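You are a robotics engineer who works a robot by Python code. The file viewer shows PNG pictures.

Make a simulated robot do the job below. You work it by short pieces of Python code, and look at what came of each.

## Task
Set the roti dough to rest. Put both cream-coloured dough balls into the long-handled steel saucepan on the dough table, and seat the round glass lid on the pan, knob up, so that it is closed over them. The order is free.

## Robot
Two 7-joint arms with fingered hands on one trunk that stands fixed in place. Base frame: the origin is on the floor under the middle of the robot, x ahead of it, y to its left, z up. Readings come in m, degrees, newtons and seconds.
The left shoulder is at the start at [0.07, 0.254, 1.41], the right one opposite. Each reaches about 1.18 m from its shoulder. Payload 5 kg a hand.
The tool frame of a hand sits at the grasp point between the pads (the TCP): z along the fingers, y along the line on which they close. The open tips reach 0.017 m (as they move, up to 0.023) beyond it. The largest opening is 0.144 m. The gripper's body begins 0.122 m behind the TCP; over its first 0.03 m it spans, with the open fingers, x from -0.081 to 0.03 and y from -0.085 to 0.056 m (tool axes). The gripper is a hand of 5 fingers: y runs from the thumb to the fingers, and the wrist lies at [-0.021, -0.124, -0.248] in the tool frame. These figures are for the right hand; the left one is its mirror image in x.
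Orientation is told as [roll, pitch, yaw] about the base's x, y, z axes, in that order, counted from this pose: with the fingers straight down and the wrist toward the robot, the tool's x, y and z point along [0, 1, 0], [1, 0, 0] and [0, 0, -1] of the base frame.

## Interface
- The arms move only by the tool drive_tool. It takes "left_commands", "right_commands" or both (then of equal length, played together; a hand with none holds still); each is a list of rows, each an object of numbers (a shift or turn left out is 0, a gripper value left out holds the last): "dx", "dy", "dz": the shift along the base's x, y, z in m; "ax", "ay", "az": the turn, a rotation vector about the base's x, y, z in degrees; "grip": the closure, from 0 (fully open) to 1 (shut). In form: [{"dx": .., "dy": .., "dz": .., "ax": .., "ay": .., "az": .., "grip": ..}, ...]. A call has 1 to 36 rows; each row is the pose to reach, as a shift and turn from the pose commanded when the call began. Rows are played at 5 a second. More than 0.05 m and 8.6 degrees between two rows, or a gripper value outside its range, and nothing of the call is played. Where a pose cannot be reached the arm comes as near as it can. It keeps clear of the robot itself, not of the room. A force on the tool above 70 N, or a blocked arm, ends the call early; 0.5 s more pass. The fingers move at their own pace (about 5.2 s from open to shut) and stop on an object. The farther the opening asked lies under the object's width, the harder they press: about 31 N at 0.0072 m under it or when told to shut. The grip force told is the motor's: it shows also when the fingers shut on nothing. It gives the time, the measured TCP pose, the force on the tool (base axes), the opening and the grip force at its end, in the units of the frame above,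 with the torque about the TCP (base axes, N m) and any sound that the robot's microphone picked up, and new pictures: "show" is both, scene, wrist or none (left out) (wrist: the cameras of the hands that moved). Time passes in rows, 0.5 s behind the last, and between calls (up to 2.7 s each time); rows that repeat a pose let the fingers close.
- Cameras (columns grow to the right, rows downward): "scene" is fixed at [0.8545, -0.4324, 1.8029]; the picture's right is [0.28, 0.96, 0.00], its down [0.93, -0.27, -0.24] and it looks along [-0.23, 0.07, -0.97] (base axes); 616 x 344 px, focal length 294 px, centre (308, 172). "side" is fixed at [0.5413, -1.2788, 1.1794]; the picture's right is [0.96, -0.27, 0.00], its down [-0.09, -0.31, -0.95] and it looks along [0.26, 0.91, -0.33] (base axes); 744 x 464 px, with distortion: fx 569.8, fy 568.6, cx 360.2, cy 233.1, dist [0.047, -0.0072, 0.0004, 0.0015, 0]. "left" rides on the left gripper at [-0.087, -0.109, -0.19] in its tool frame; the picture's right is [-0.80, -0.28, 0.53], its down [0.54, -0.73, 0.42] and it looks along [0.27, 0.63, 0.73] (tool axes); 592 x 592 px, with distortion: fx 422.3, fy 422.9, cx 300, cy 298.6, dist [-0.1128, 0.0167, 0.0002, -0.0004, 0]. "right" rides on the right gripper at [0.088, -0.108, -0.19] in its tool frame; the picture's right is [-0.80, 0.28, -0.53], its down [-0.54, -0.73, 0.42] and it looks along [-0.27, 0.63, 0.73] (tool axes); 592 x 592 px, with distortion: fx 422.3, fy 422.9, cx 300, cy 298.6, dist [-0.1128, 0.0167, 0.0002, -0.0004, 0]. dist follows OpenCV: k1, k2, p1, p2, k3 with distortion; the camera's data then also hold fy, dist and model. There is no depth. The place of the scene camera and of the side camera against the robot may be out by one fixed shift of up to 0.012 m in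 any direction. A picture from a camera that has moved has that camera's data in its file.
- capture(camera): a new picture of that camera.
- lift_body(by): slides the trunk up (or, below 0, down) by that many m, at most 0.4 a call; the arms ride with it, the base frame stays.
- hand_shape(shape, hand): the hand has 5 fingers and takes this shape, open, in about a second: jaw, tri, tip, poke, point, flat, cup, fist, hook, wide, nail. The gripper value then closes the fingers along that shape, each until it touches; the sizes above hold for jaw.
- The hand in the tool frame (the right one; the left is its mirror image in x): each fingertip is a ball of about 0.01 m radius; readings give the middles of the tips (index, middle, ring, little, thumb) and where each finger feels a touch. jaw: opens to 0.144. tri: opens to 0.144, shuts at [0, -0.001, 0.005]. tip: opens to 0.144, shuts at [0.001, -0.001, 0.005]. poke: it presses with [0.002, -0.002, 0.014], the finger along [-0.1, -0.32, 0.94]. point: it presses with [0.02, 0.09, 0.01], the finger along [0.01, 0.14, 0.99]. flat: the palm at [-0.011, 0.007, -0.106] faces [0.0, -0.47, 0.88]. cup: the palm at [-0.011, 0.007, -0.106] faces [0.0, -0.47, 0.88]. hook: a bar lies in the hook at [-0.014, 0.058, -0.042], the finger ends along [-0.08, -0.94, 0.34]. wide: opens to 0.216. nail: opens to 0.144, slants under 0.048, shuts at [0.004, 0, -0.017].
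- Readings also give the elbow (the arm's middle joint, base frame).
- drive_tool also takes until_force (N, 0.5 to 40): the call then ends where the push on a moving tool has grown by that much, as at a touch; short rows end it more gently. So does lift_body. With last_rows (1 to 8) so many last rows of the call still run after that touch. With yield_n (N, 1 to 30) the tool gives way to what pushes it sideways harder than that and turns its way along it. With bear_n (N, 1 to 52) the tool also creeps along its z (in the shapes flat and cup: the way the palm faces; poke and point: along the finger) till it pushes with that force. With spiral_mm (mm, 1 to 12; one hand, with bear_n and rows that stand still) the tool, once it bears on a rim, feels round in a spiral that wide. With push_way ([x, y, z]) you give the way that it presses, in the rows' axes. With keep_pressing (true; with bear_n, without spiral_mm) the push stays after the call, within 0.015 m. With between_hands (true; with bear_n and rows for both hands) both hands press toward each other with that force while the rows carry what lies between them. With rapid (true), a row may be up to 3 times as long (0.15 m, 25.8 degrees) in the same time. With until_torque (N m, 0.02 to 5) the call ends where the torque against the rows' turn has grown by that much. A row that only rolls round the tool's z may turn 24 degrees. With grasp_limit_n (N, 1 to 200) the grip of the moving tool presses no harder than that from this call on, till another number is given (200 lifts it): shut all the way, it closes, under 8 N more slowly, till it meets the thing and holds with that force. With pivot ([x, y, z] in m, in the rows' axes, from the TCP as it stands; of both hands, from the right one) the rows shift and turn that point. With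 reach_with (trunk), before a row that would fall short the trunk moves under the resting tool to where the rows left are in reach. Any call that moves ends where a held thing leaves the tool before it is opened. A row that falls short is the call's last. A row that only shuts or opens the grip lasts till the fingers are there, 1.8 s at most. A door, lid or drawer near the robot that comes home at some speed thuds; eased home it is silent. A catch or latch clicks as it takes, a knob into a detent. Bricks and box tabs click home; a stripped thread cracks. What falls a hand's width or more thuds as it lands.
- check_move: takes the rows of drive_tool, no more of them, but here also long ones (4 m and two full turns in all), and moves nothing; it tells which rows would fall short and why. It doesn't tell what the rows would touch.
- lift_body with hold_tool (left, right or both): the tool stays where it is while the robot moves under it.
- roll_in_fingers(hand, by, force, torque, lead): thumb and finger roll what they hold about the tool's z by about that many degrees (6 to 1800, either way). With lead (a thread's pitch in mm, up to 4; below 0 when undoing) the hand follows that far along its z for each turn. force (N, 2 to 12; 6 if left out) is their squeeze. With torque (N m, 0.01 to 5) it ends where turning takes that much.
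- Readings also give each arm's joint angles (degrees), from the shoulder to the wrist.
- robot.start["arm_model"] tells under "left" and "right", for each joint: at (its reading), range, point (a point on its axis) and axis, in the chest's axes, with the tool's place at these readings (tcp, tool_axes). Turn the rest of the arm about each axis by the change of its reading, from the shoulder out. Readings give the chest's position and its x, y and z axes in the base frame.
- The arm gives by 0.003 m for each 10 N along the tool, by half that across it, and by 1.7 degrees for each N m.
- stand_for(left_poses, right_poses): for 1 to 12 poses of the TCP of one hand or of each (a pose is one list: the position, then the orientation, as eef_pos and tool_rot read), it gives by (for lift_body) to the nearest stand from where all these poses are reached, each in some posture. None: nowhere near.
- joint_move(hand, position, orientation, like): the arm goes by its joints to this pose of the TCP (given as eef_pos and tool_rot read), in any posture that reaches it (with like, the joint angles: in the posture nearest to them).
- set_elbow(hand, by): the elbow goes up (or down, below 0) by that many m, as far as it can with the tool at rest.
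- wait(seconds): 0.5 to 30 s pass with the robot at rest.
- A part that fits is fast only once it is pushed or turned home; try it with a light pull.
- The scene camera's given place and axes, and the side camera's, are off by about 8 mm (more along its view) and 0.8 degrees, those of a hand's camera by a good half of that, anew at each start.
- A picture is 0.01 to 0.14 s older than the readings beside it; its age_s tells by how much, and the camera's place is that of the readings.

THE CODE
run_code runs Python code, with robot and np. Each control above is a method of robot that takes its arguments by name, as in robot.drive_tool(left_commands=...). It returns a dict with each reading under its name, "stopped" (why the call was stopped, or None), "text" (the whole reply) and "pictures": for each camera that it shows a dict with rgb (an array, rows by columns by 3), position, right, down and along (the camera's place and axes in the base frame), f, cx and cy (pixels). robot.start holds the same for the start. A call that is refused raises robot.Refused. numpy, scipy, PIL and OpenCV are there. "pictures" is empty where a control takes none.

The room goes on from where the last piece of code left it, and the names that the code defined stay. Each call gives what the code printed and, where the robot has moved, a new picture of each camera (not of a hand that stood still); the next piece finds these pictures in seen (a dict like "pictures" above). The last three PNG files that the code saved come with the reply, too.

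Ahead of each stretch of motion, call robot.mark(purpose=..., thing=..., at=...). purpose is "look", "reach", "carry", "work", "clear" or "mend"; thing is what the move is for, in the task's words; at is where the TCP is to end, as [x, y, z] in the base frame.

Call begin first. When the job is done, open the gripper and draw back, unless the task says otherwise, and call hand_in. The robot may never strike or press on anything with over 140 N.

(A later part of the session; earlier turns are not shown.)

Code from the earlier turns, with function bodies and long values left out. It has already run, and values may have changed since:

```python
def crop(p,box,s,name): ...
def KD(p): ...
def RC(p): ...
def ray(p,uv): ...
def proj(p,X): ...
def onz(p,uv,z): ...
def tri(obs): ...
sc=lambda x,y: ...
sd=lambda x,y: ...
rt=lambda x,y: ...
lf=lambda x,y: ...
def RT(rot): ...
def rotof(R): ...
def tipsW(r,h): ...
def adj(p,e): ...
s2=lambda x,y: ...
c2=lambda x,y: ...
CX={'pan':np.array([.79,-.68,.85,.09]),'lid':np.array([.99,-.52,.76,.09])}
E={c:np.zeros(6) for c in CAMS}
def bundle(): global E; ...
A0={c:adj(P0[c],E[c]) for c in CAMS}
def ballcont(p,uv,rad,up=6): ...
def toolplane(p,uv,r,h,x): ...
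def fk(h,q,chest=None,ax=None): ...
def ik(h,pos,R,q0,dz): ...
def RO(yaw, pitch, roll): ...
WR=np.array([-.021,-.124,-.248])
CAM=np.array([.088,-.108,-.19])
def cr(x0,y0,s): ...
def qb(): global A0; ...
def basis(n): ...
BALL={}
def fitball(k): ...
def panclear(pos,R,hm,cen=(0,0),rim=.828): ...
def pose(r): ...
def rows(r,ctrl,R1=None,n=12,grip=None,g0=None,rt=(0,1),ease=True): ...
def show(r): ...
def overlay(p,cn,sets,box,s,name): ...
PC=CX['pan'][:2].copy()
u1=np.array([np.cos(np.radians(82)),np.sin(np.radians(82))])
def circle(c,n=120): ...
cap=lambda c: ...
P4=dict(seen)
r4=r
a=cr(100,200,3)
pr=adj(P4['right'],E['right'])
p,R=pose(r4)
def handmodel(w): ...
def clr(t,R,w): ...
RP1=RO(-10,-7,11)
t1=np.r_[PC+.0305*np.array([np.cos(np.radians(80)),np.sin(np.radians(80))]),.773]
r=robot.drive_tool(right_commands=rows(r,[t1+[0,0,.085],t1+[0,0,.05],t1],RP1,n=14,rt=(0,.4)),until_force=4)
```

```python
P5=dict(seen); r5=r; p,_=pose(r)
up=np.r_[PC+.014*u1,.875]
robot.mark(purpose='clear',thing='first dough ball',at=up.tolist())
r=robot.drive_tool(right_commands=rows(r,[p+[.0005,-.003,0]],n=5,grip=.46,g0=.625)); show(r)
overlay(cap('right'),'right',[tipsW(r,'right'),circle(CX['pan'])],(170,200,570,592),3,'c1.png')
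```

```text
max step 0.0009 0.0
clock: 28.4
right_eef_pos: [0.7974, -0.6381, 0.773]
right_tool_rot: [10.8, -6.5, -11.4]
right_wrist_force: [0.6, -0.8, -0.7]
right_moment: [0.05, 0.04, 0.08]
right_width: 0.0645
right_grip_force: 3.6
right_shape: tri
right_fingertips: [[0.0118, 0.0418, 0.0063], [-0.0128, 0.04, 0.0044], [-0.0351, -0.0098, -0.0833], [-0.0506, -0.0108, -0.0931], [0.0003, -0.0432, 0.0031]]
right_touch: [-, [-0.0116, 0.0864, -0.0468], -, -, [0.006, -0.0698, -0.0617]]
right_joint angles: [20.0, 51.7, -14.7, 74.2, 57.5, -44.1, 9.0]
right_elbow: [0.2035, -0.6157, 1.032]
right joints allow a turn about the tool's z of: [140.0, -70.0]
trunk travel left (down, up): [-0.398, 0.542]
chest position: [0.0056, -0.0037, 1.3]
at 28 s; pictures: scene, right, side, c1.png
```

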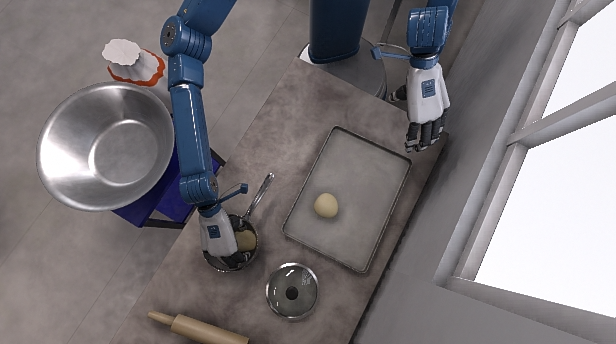

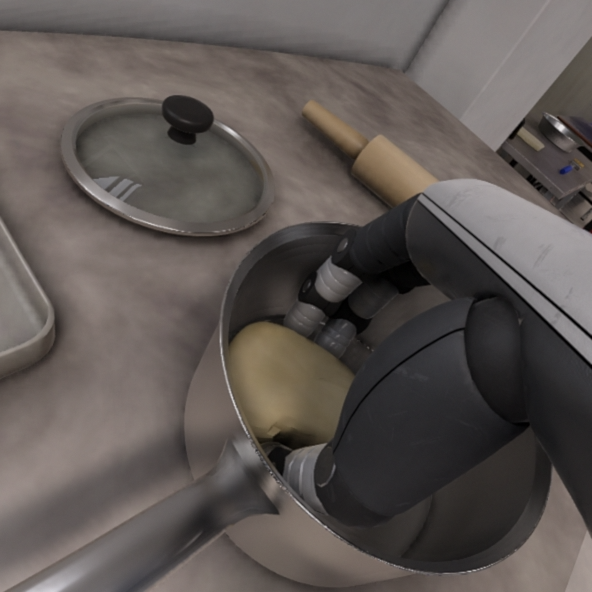

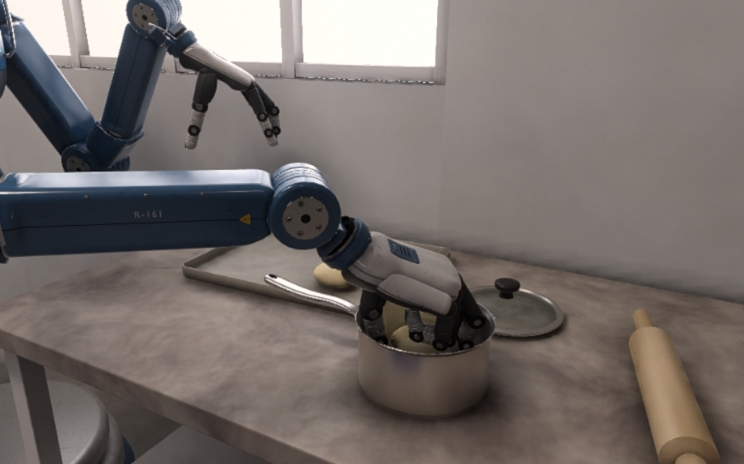

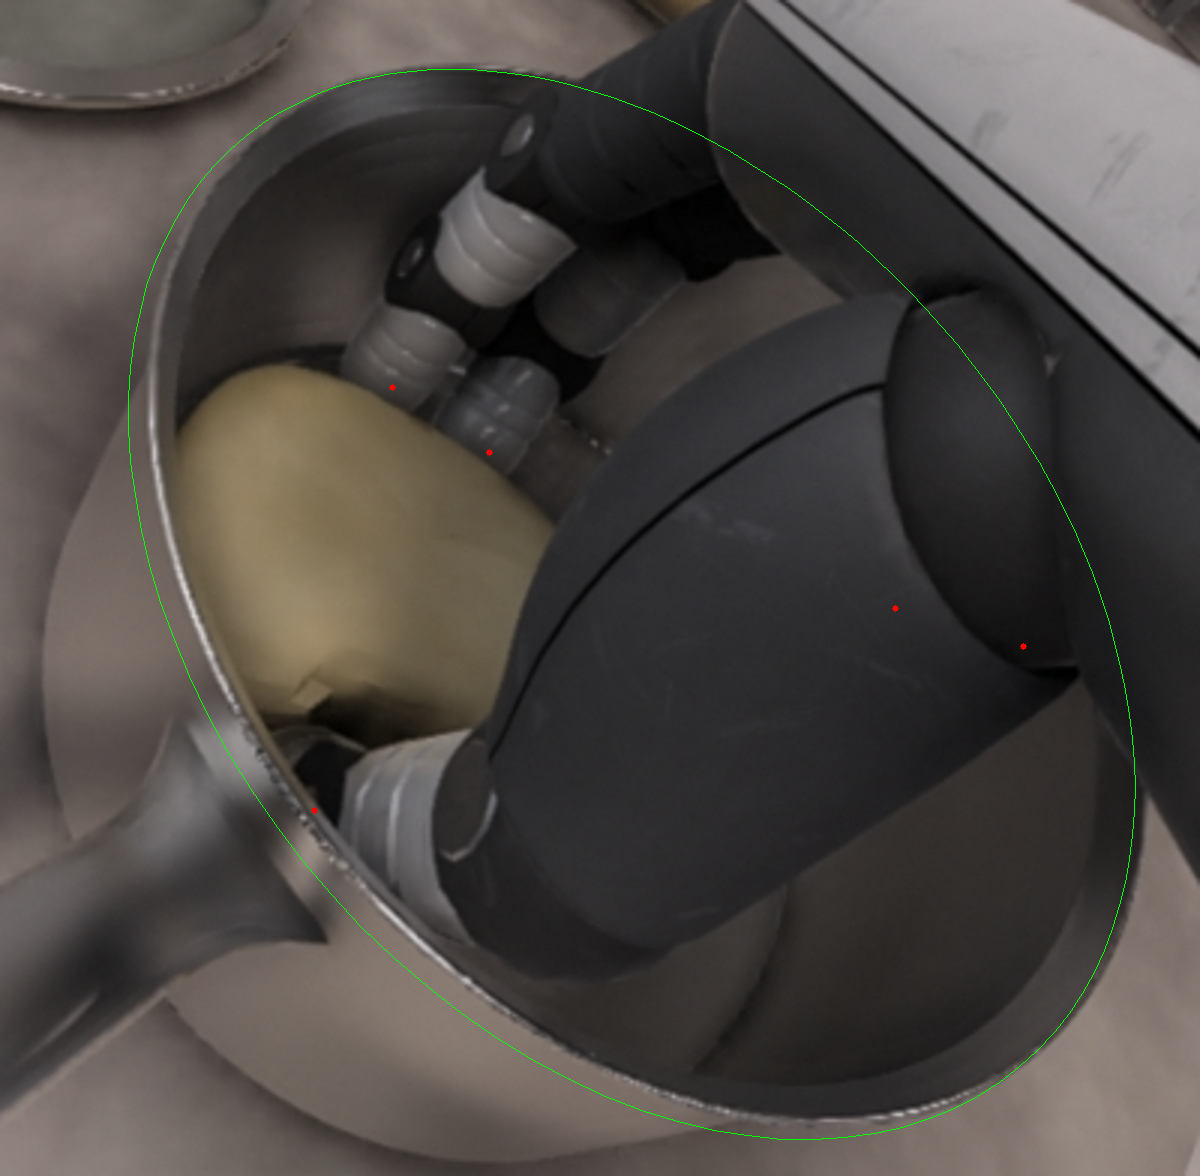

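```python
p,R=pose(r)
for c in([-0.0116, 0.0864, -0.0468],[0.006, -0.0698, -0.0617]):
    W=p+R@c; print(W,np.linalg.norm(W[:2]-PC))
print(clr(p,R,.0645))
overlay(seen['side'],'side',[circle(CX['pan'])],(310,190,540,420),5,'c2.png')
ty=R[:,1].copy();ty[2]=0;ty/=np.linalg.norm(ty)
for dz in(0,.005,.01,.015,.02,.03,.04,.05,.06):
    print(dz,[(w,clr(p+[0,0,dz],R,w)['th'],min(clr(p+[0,0,dz],R,w)[k] for k in('mid','idx'))) for w in(.06,.0645,.07,.08,.09)])
```

```text
[ 0.8727 -0.6739  0.8263] 0.07988052768158502
[ 0.7214 -0.6286  0.8264] 0.08010258207947853
{'th': 0.0013, 'idx': 0.0074, 'mid': 0.0019, 'ring': 0.0353, 'lit': 0.0261}
0 [(0.06, 0.0016, 0.0034), (0.0645, 0.0013, 0.0019), (0.07, 0.0009, 0.0002), (0.08, 0.0002, -0.0026), (0.09, -0.0005, -0.004)]
0.005 [(0.06, 0.0032, 0.0045), (0.0645, 0.0029, 0.003), (0.07, 0.0025, 0.0014), (0.08, 0.0014, -0.001), (0.09, 0.0002, -0.0033)]
0.01 [(0.06, 0.0047, 0.0055), (0.0645, 0.0042, 0.0042), (0.07, 0.0035, 0.0024), (0.08, 0.0024, 0.0004), (0.09, 0.0002, -0.0021)]
0.015 [(0.06, 0.0054, 0.007), (0.0645, 0.0048, 0.0056), (0.07, 0.0041, 0.004), (0.08, 0.0025, 0.0013), (0.09, 0.0009, -0.0017)]
0.02 [(0.06, 0.0067, 0.0084), (0.0645, 0.006, 0.0073), (0.07, 0.0051, 0.0056), (0.08, 0.0035, 0.0026), (0.09, 0.0016, -0.0001)]
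0.03 [(0.06, 0.0086, 0.0093), (0.0645, 0.0077, 0.0086), (0.07, 0.0066, 0.0077), (0.08, 0.0046, 0.0049), (0.09, 0.0021, 0.0014)]
0.04 [(0.06, 0.0105, 0.0096), (0.0645, 0.0094, 0.0098), (0.07, 0.008, 0.0089), (0.08, 0.0056, 0.0067), (0.09, 0.0032, 0.0039)]
0.05 [(0.06, 0.013, 0.0126), (0.0645, 0.012, 0.0121), (0.07, 0.0106, 0.0114), (0.08, 0.0076, 0.0096), (0.09, 0.0044, 0.0064)]
0.06 [(0.06, 0.0168, 0.0171), (0.0645, 0.0154, 0.0163), (0.07, 0.0137, 0.015), (0.08, 0.0104, 0.012), (0.09, 0.0064, 0.0085)]
at 28 s; pictures: c2.png
```

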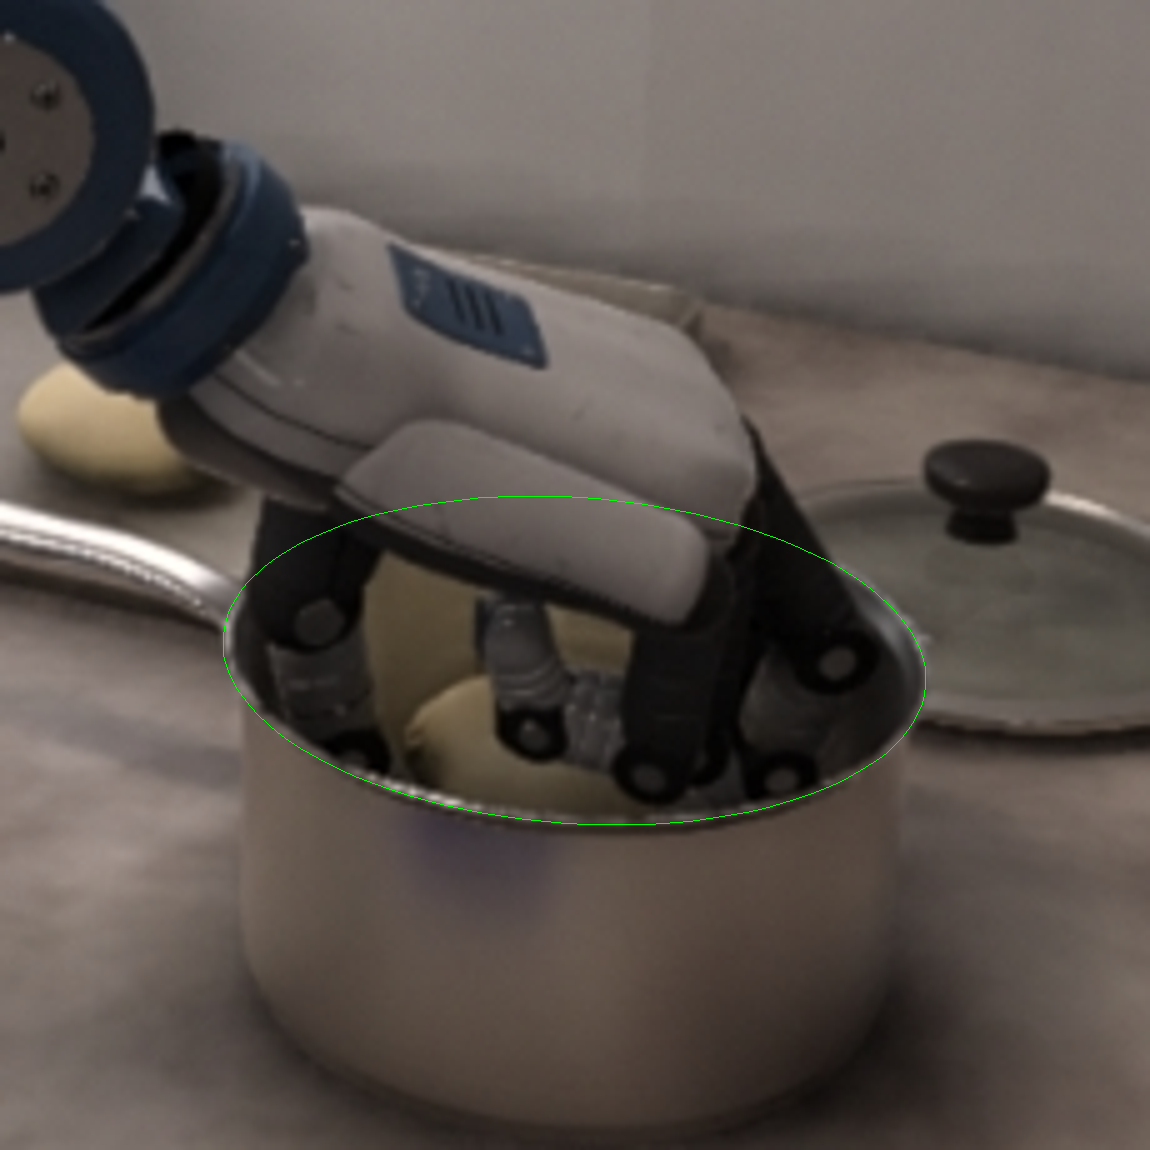

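```python
G=lambda w:float(1-w/.1425)
seq=[(0.0005,.061),(.002,.061),(.005,.061),(.009,.061),(.013,.065),(.017,.069),(.021,.072),(.026,.076),(.033,.079),(.043,.081),(.057,.084),(.073,.088),(.088,.092),(.099,.096),(.104,.1)]
rw=[dict(dx=float(-u1[0]*z*.12),dy=float(-u1[1]*z*.12),dz=z,grip=G(w)) for z,w in seq]
r=robot.drive_tool(right_commands=rw); show(r)
overlay(cap('scene'),'scene',[circle(CX['pan'])],(180,190,290,290),9,'c1.png')
```

```text
clock: 31.9
right_eef_pos: [0.7961, -0.648, 0.8775]
right_tool_rot: [10.8, -6.6, -11.4]
right_wrist_force: [-0.9, -0.2, -0.4]
right_moment: [0.04, -0.03, -0.02]
right_width: 0.098
right_grip_force: 0.0
right_shape: tri
right_fingertips: [[0.0119, 0.06, 0.006], [-0.0119, 0.0601, 0.005], [-0.0347, -0.0098, -0.0777], [-0.0519, -0.0114, -0.0883], [-0.0016, -0.0609, 0.0039]]
right_joint angles: [22.1, 57.2, -12.1, 80.9, 59.6, -52.0, 12.7]
right_elbow: [0.201, -0.6432, 1.0729]
right joints allow a turn about the tool's z of: [150.0, -80.0]
trunk travel left (down, up): [-0.398, 0.542]
chest position: [0.0056, -0.0037, 1.3]
at 32 s; pictures: scene, right, side, c1.png
```

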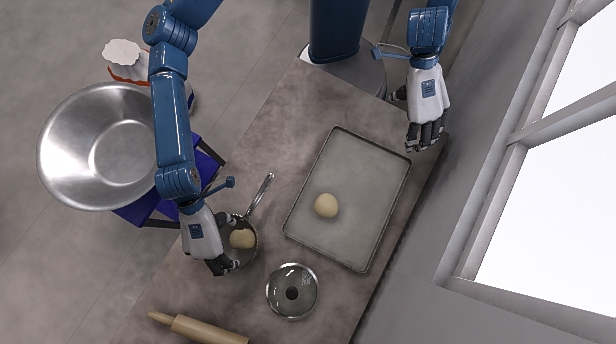

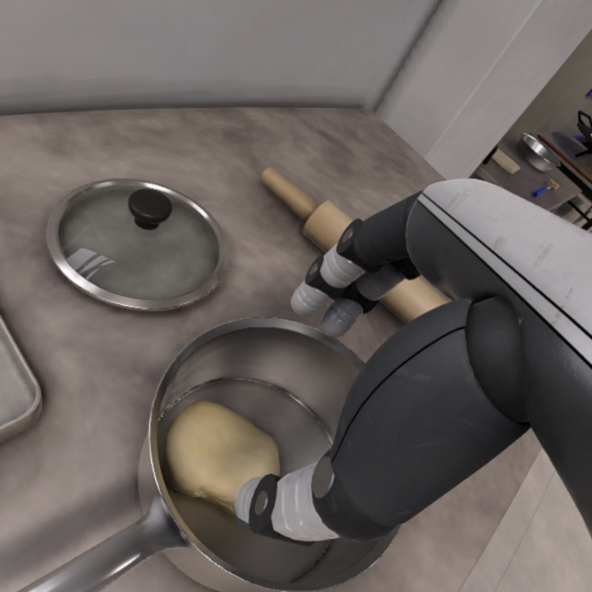

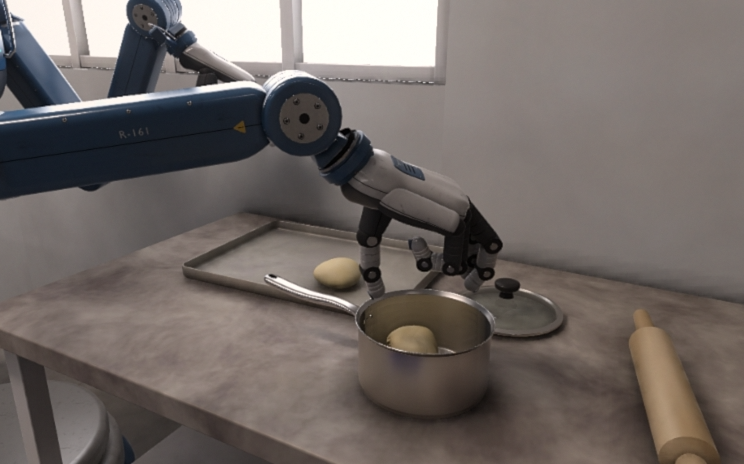

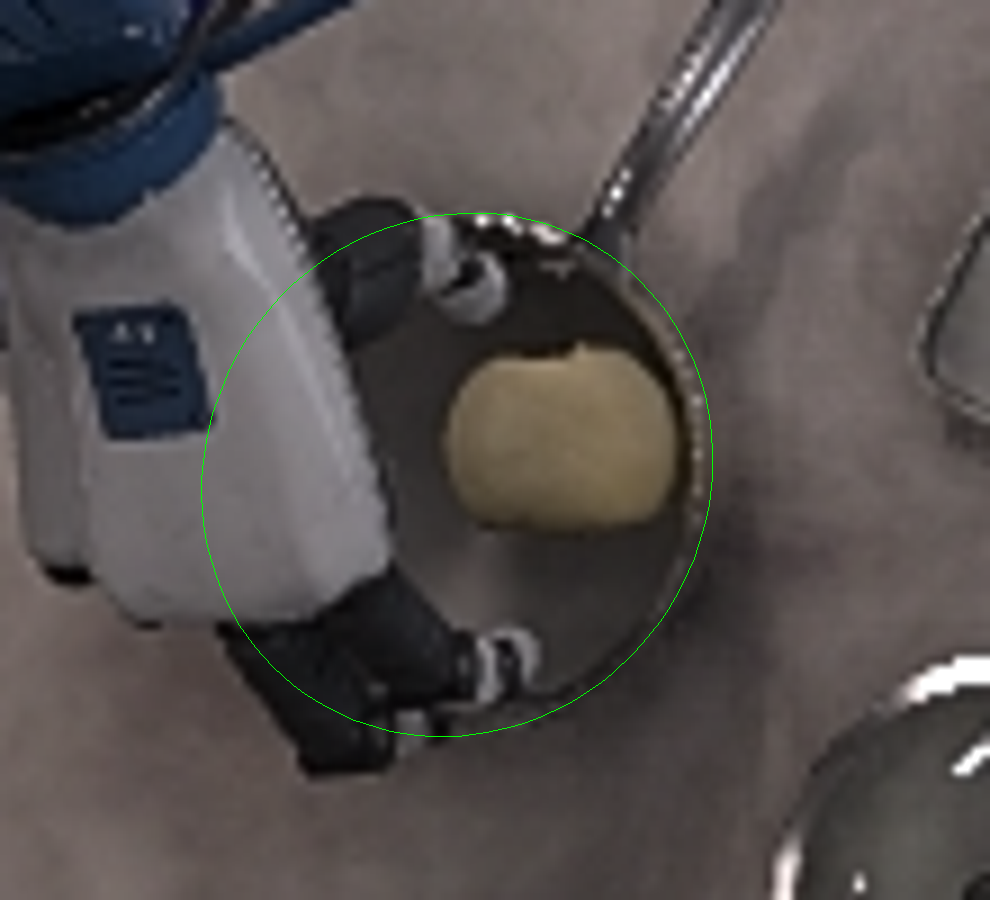

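```python
P6=dict(seen); r6=r
overlay(P6['right'],'right',[circle(CX['pan'])],(120,300,420,592),4,'c1.png')
overlay(P6['side'],'side',[circle(CX['pan'])],(340,270,510,420),7,'c2.png')
a=cr(180,190,9); W=onz(A0['scene'],[a(*u) for u in[(445,440),(460,385),(490,360),(560,355),(615,348),(660,380),(680,440),(668,500),(630,527),(560,530),(490,522),(455,485)]],.772); print(W[:,:2]-PC)
crop(P6['right'],(30,160,250,330),6,'c3.png')
```

```text
[[-0.0153 -0.0167]
 [-0.0336 -0.007 ]
 [-0.0396  0.0059]
 [-0.0343  0.0317]
 [-0.0312  0.0523]
 [-0.0151  0.0659]
 [ 0.0084  0.0681]
 [ 0.0285  0.0587]
 [ 0.0342  0.0429]
 [ 0.0282  0.0176]
 [ 0.0184 -0.0069]
 [ 0.0018 -0.0166]]
at 32 s; pictures: c1.png, c2.png, c3.png
```

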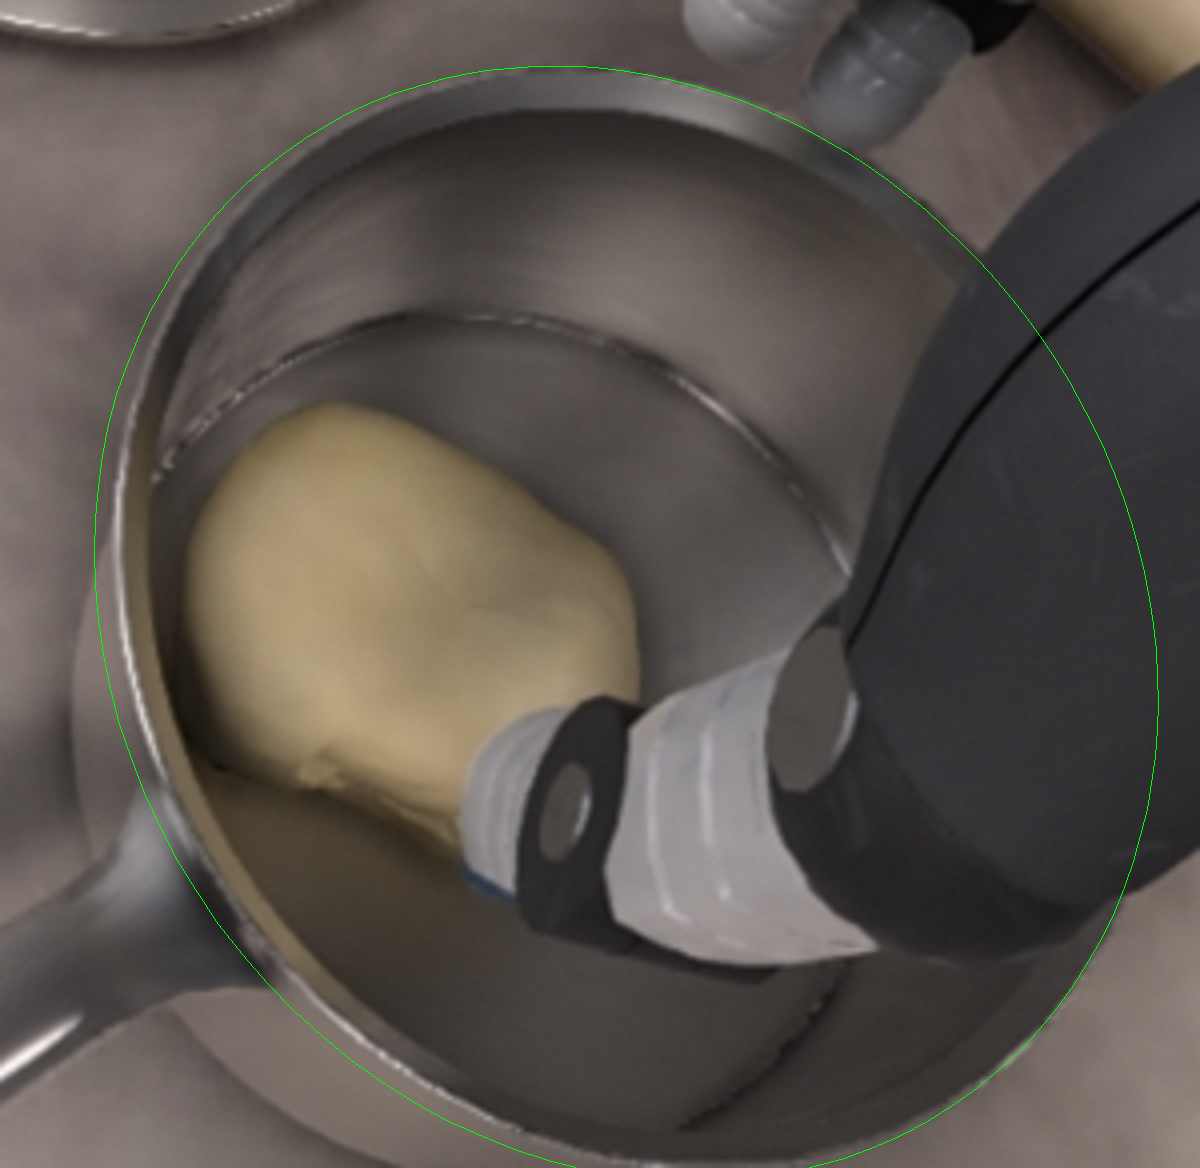

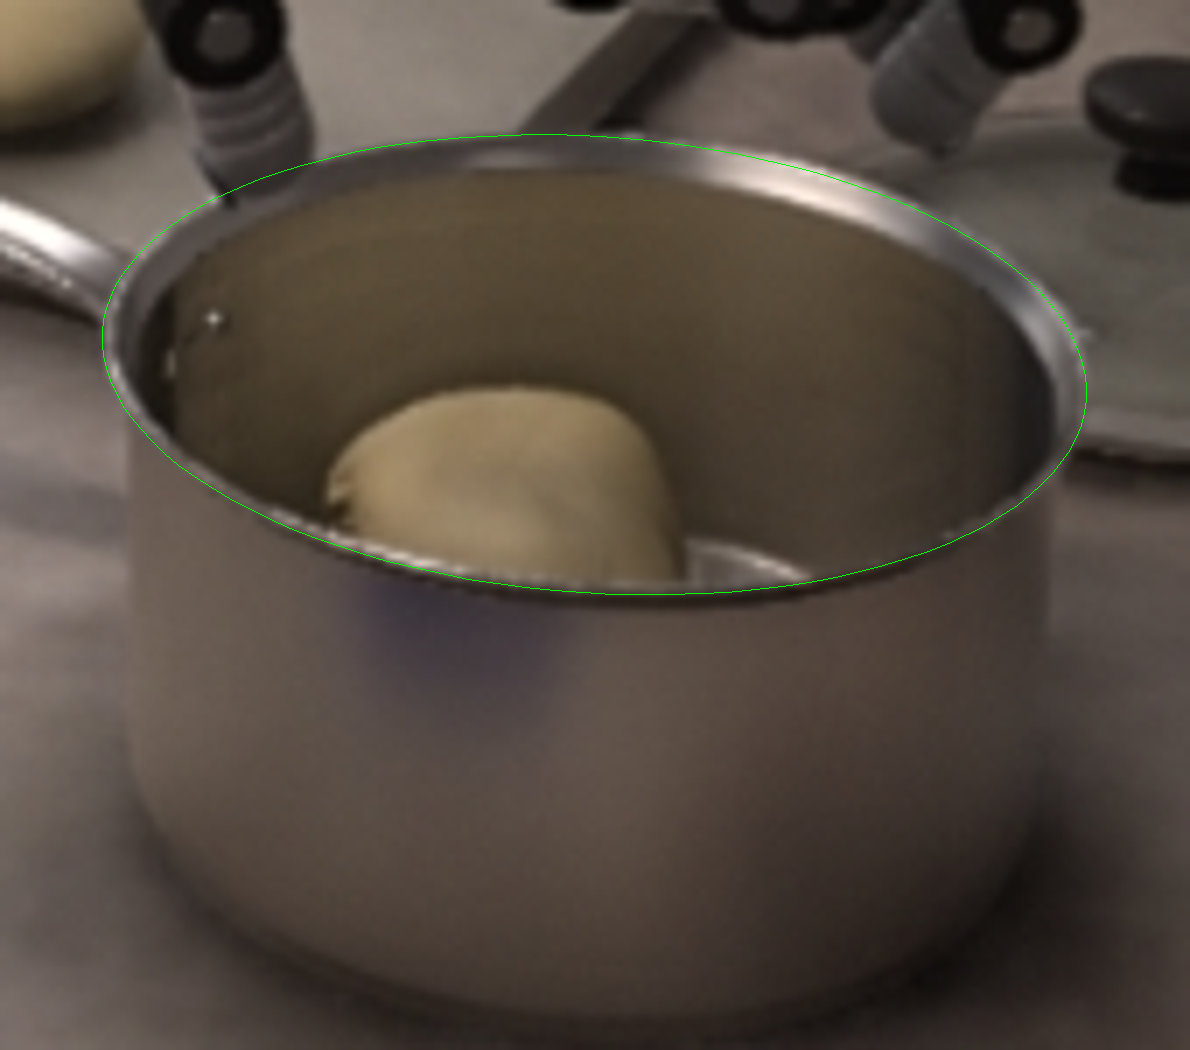

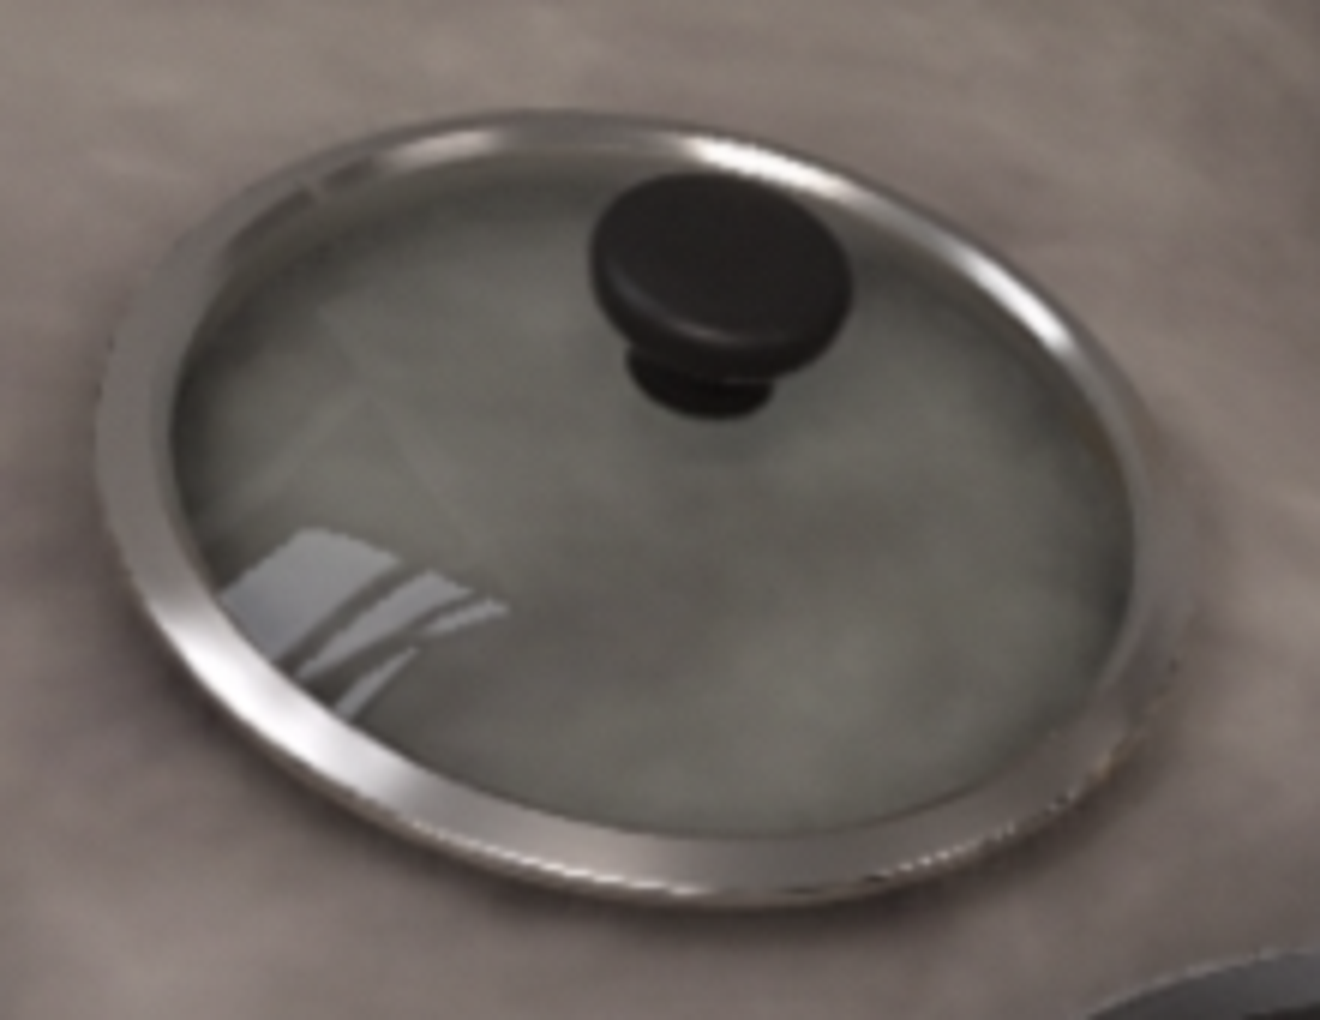

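```python
PC=np.array([.7945,-.6665])
gA=np.array([.758,-.3315,.762]); RA=RO(18,-2,-27); tA=gA-RA@[0,-.0005,.0045]
print('cam',tA+RA@CAM,'wrist',tA+RA@WR,'left tips',tipsW(r,'left'))
q=np.array(r['right_joint angles']); q,e,J=ik('right',tA,RA,q,-.11); print(q.round(),e,J[3])
for yw,an in((-10,-95),(0,-88),(0,-84),(0,-80),(8,-80)):
  for ro in(-5,-10):
    for z in(.80,.79):
        R2=RO(yw,-7,ro);t=np.r_[PC+.032*np.array([np.cos(np.radians(an)),np.sin(np.radians(an))]),z]; print(yw,an,ro,z,clr(t,R2,.058),clr(t,R2,.072))
preA=tA+[0,-.005,.075]; p,_=pose(r)
rw=rows(r,[p+[0,.02,.06],[.765,-.37,.94],preA],RA,n=17,grip=.22)
print(robot.check_move(right_commands=rw)['text'])
```

```text
cam [ 0.5984 -0.2099  0.8919] wrist [ 0.6032 -0.2831  0.9925] left tips [[ 0.6783 -0.0758  0.9633]
 [ 0.6795 -0.0506  0.9625]
 [ 0.6804 -0.0276  0.9687]
 [ 0.6779 -0.0057  0.9954]
 [ 0.5145 -0.0666  0.9661]]
[ 23.  38. -37. 103.   8. -68.  14.] 0.0034189306935540104 [ 0.2446 -0.5248  0.9602]
-10 -95 -5 0.8 {'th': 0.0072, 'idx': 0.0129, 'mid': -0.0029, 'ring': 0.0151, 'lit': 0.026} {'th': 0.0046, 'idx': 0.0103, 'mid': -0.0071, 'ring': 0.0151, 'lit': 0.026}
-10 -95 -5 0.79 {'th': 0.0051, 'idx': 0.0122, 'mid': -0.0052, 'ring': 0.0067, 'lit': 0.016} {'th': 0.003, 'idx': 0.0098, 'mid': -0.0088, 'ring': 0.0067, 'lit': 0.016}
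-10 -95 -10 0.8 {'th': 0.0084, 'idx': 0.0136, 'mid': -0.0015, 'ring': 0.0197, 'lit': 0.0307} {'th': 0.0057, 'idx': 0.011, 'mid': -0.0057, 'ring': 0.0197, 'lit': 0.0307}
-10 -95 -10 0.79 {'th': 0.0066, 'idx': 0.013, 'mid': -0.0031, 'ring': 0.0118, 'lit': 0.0208} {'th': 0.0045, 'idx': 0.0105, 'mid': -0.0071, 'ring': 0.0118, 'lit': 0.0208}
0 -88 -5 0.8 {'th': 0.0057, 'idx': 0.0145, 'mid': -0.0016, 'ring': 0.0154, 'lit': 0.026} {'th': 0.0031, 'idx': 0.0119, 'mid': -0.0057, 'ring': 0.0154, 'lit': 0.026}
0 -88 -5 0.79 {'th': 0.0036, 'idx': 0.0137, 'mid': -0.0039, 'ring': 0.0071, 'lit': 0.016} {'th': 0.0015, 'idx': 0.0113, 'mid': -0.0074, 'ring': 0.0071, 'lit': 0.016}
0 -88 -10 0.8 {'th': 0.0068, 'idx': 0.0152, 'mid': -0.0002, 'ring': 0.02, 'lit': 0.0307} {'th': 0.0042, 'idx': 0.0126, 'mid': -0.0044, 'ring': 0.02, 'lit': 0.0307}
0 -88 -10 0.79 {'th': 0.005, 'idx': 0.0146, 'mid': -0.0018, 'ring': 0.0122, 'lit': 0.0208} {'th': 0.0029, 'idx': 0.0122, 'mid': -0.0057, 'ring': 0.0122, 'lit': 0.0208}
0 -84 -5 0.8 {'th': 0.0077, 'idx': 0.0124, 'mid': -0.0033, 'ring': 0.0151, 'lit': 0.026} {'th': 0.0051, 'idx': 0.0098, 'mid': -0.0075, 'ring': 0.0151, 'lit': 0.026}
0 -84 -5 0.79 {'th': 0.0056, 'idx': 0.0117, 'mid': -0.0056, 'ring': 0.0066, 'lit': 0.016} {'th': 0.0036, 'idx': 0.0092, 'mid': -0.0092, 'ring': 0.0066, 'lit': 0.016}
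0 -84 -10 0.8 {'th': 0.0089, 'idx': 0.013, 'mid': -0.002, 'ring': 0.0196, 'lit': 0.0306} {'th': 0.0062, 'idx': 0.0105, 'mid': -0.0062, 'ring': 0.0196, 'lit': 0.0306}
0 -84 -10 0.79 {'th': 0.0071, 'idx': 0.0124, 'mid': -0.0036, 'ring': 0.0116, 'lit': 0.0208} {'th': 0.005, 'idx': 0.01, 'mid': -0.0076, 'ring': 0.0116, 'lit': 0.0208}
0 -80 -5 0.8 {'th': 0.0098, 'idx': 0.0103, 'mid': -0.0049, 'ring': 0.0148, 'lit': 0.026} {'th': 0.0072, 'idx': 0.0078, 'mid': -0.0092, 'ring': 0.0148, 'lit': 0.026}
0 -80 -5 0.79 {'th': 0.0077, 'idx': 0.0096, 'mid': -0.0073, 'ring': 0.0062, 'lit': 0.016} {'th': 0.0057, 'idx': 0.0072, 'mid': -0.011, 'ring': 0.0062, 'lit': 0.016}
0 -80 -10 0.8 {'th': 0.011, 'idx': 0.011, 'mid': -0.0037, 'ring': 0.0192, 'lit': 0.0306} {'th': 0.0084, 'idx': 0.0084, 'mid': -0.008, 'ring': 0.0192, 'lit': 0.0306}
0 -80 -10 0.79 {'th': 0.0093, 'idx': 0.0103, 'mid': -0.0053, 'ring': 0.0111, 'lit': 0.0208} {'th': 0.0071, 'idx': 0.0079, 'mid': -0.0094, 'ring': 0.0111, 'lit': 0.0208}
8 -80 -5 0.8 {'th': 0.0057, 'idx': 0.0145, 'mid': -0.0016, 'ring': 0.0154, 'lit': 0.026} {'th': 0.0031, 'idx': 0.0119, 'mid': -0.0057, 'ring': 0.0154, 'lit': 0.026}
8 -80 -5 0.79 {'th': 0.0036, 'idx': 0.0137, 'mid': -0.0039, 'ring': 0.0071, 'lit': 0.016} {'th': 0.0015, 'idx': 0.0113, 'mid': -0.0074, 'ring': 0.0071, 'lit': 0.016}
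8 -80 -10 0.8 {'th': 0.0068, 'idx': 0.0152, 'mid': -0.0002, 'ring': 0.02, 'lit': 0.0307} {'th': 0.0042, 'idx': 0.0126, 'mid': -0.0044, 'ring': 0.02, 'lit': 0.0307}
8 -80 -10 0.79 {'th': 0.005, 'idx': 0.0146, 'mid': -0.0018, 'ring': 0.0122, 'lit': 0.0208} {'th': 0.0029, 'idx': 0.0122, 'mid': -0.0057, 'ring': 0.0122, 'lit': 0.0208}
max step 0.038 4.1
every row is in reach
right fingertips at the last pose, as now bent (base frame): [[0.812, -0.309, 0.832], [0.819, -0.329, 0.844], [0.745, -0.336, 0.926], [0.747, -0.347, 0.943], [0.701, -0.358, 0.836]]
at 32 s; pictures: scene, side
```

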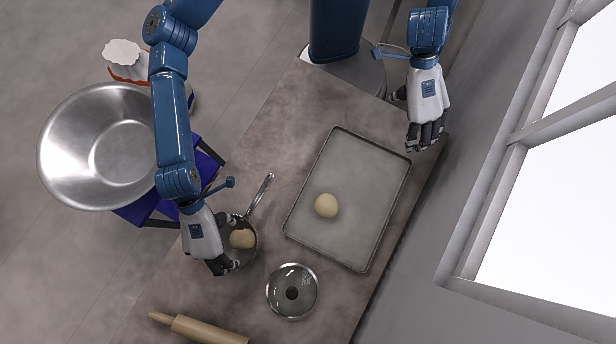

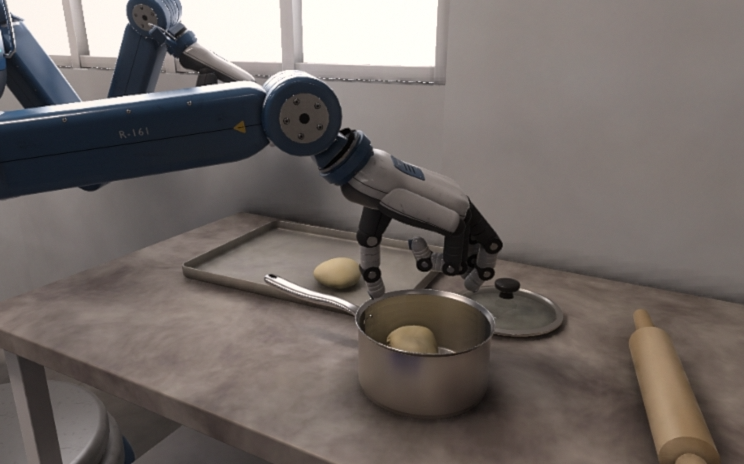

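```python
RA=RO(18,-3,-30); tA=gA-RA@[0,-.0005,.0045]; preA=tA+[0,-.005,.075]
robot.mark(purpose='reach',thing='second dough ball',at=tA.tolist())
rw=rows(r,[p+[0,.02,.06],[.765,-.37,.94],preA],RA,n=17,grip=.22)
r=robot.drive_tool(right_commands=rw); show(r); print(preA)
overlay(cap('right'),'right',[BALL['ballA'],tipsW(r,'right')],(100,250,450,592),3,'c1.png')
overlay(cap('side'),'side',[BALL['ballA'],tipsW(r,'right')],(240,120,440,310),5,'c2.png')
overlay(cap('scene'),'scene',[BALL['ballA'],tipsW(r,'right'),circle([*PC,.831,.0897])],(190,150,370,290),7,'c3.png')
```

```text
max step 0.0381 4.3
clock: 35.6
right_eef_pos: [0.7584, -0.3354, 0.8413]
right_tool_rot: [-29.9, -2.5, 19.5]
right_wrist_force: [-0.2, 0.0, 0.1]
right_moment: [0.0, 0.03, -0.02]
right_width: 0.1112
right_grip_force: 0.1
right_shape: tri
right_fingertips: [[0.012, 0.0661, 0.0062], [-0.0123, 0.0658, 0.0057], [-0.0347, -0.0098, -0.0777], [-0.0519, -0.0114, -0.0883], [0.0002, -0.0674, 0.0038]]
right_joint angles: [29.1, 43.4, -41.1, 110.3, 10.9, -74.4, 17.0]
right_elbow: [0.2638, -0.5575, 1.0026]
right joints allow a turn about the tool's z of: [80.0, -220.0]
trunk travel left (down, up): [-0.398, 0.542]
chest position: [0.0056, -0.0026, 1.3001]
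[ 0.7576 -0.3343  0.8409]
at 36 s; pictures: scene, right, side, c1.png, c2.png, c3.png
```

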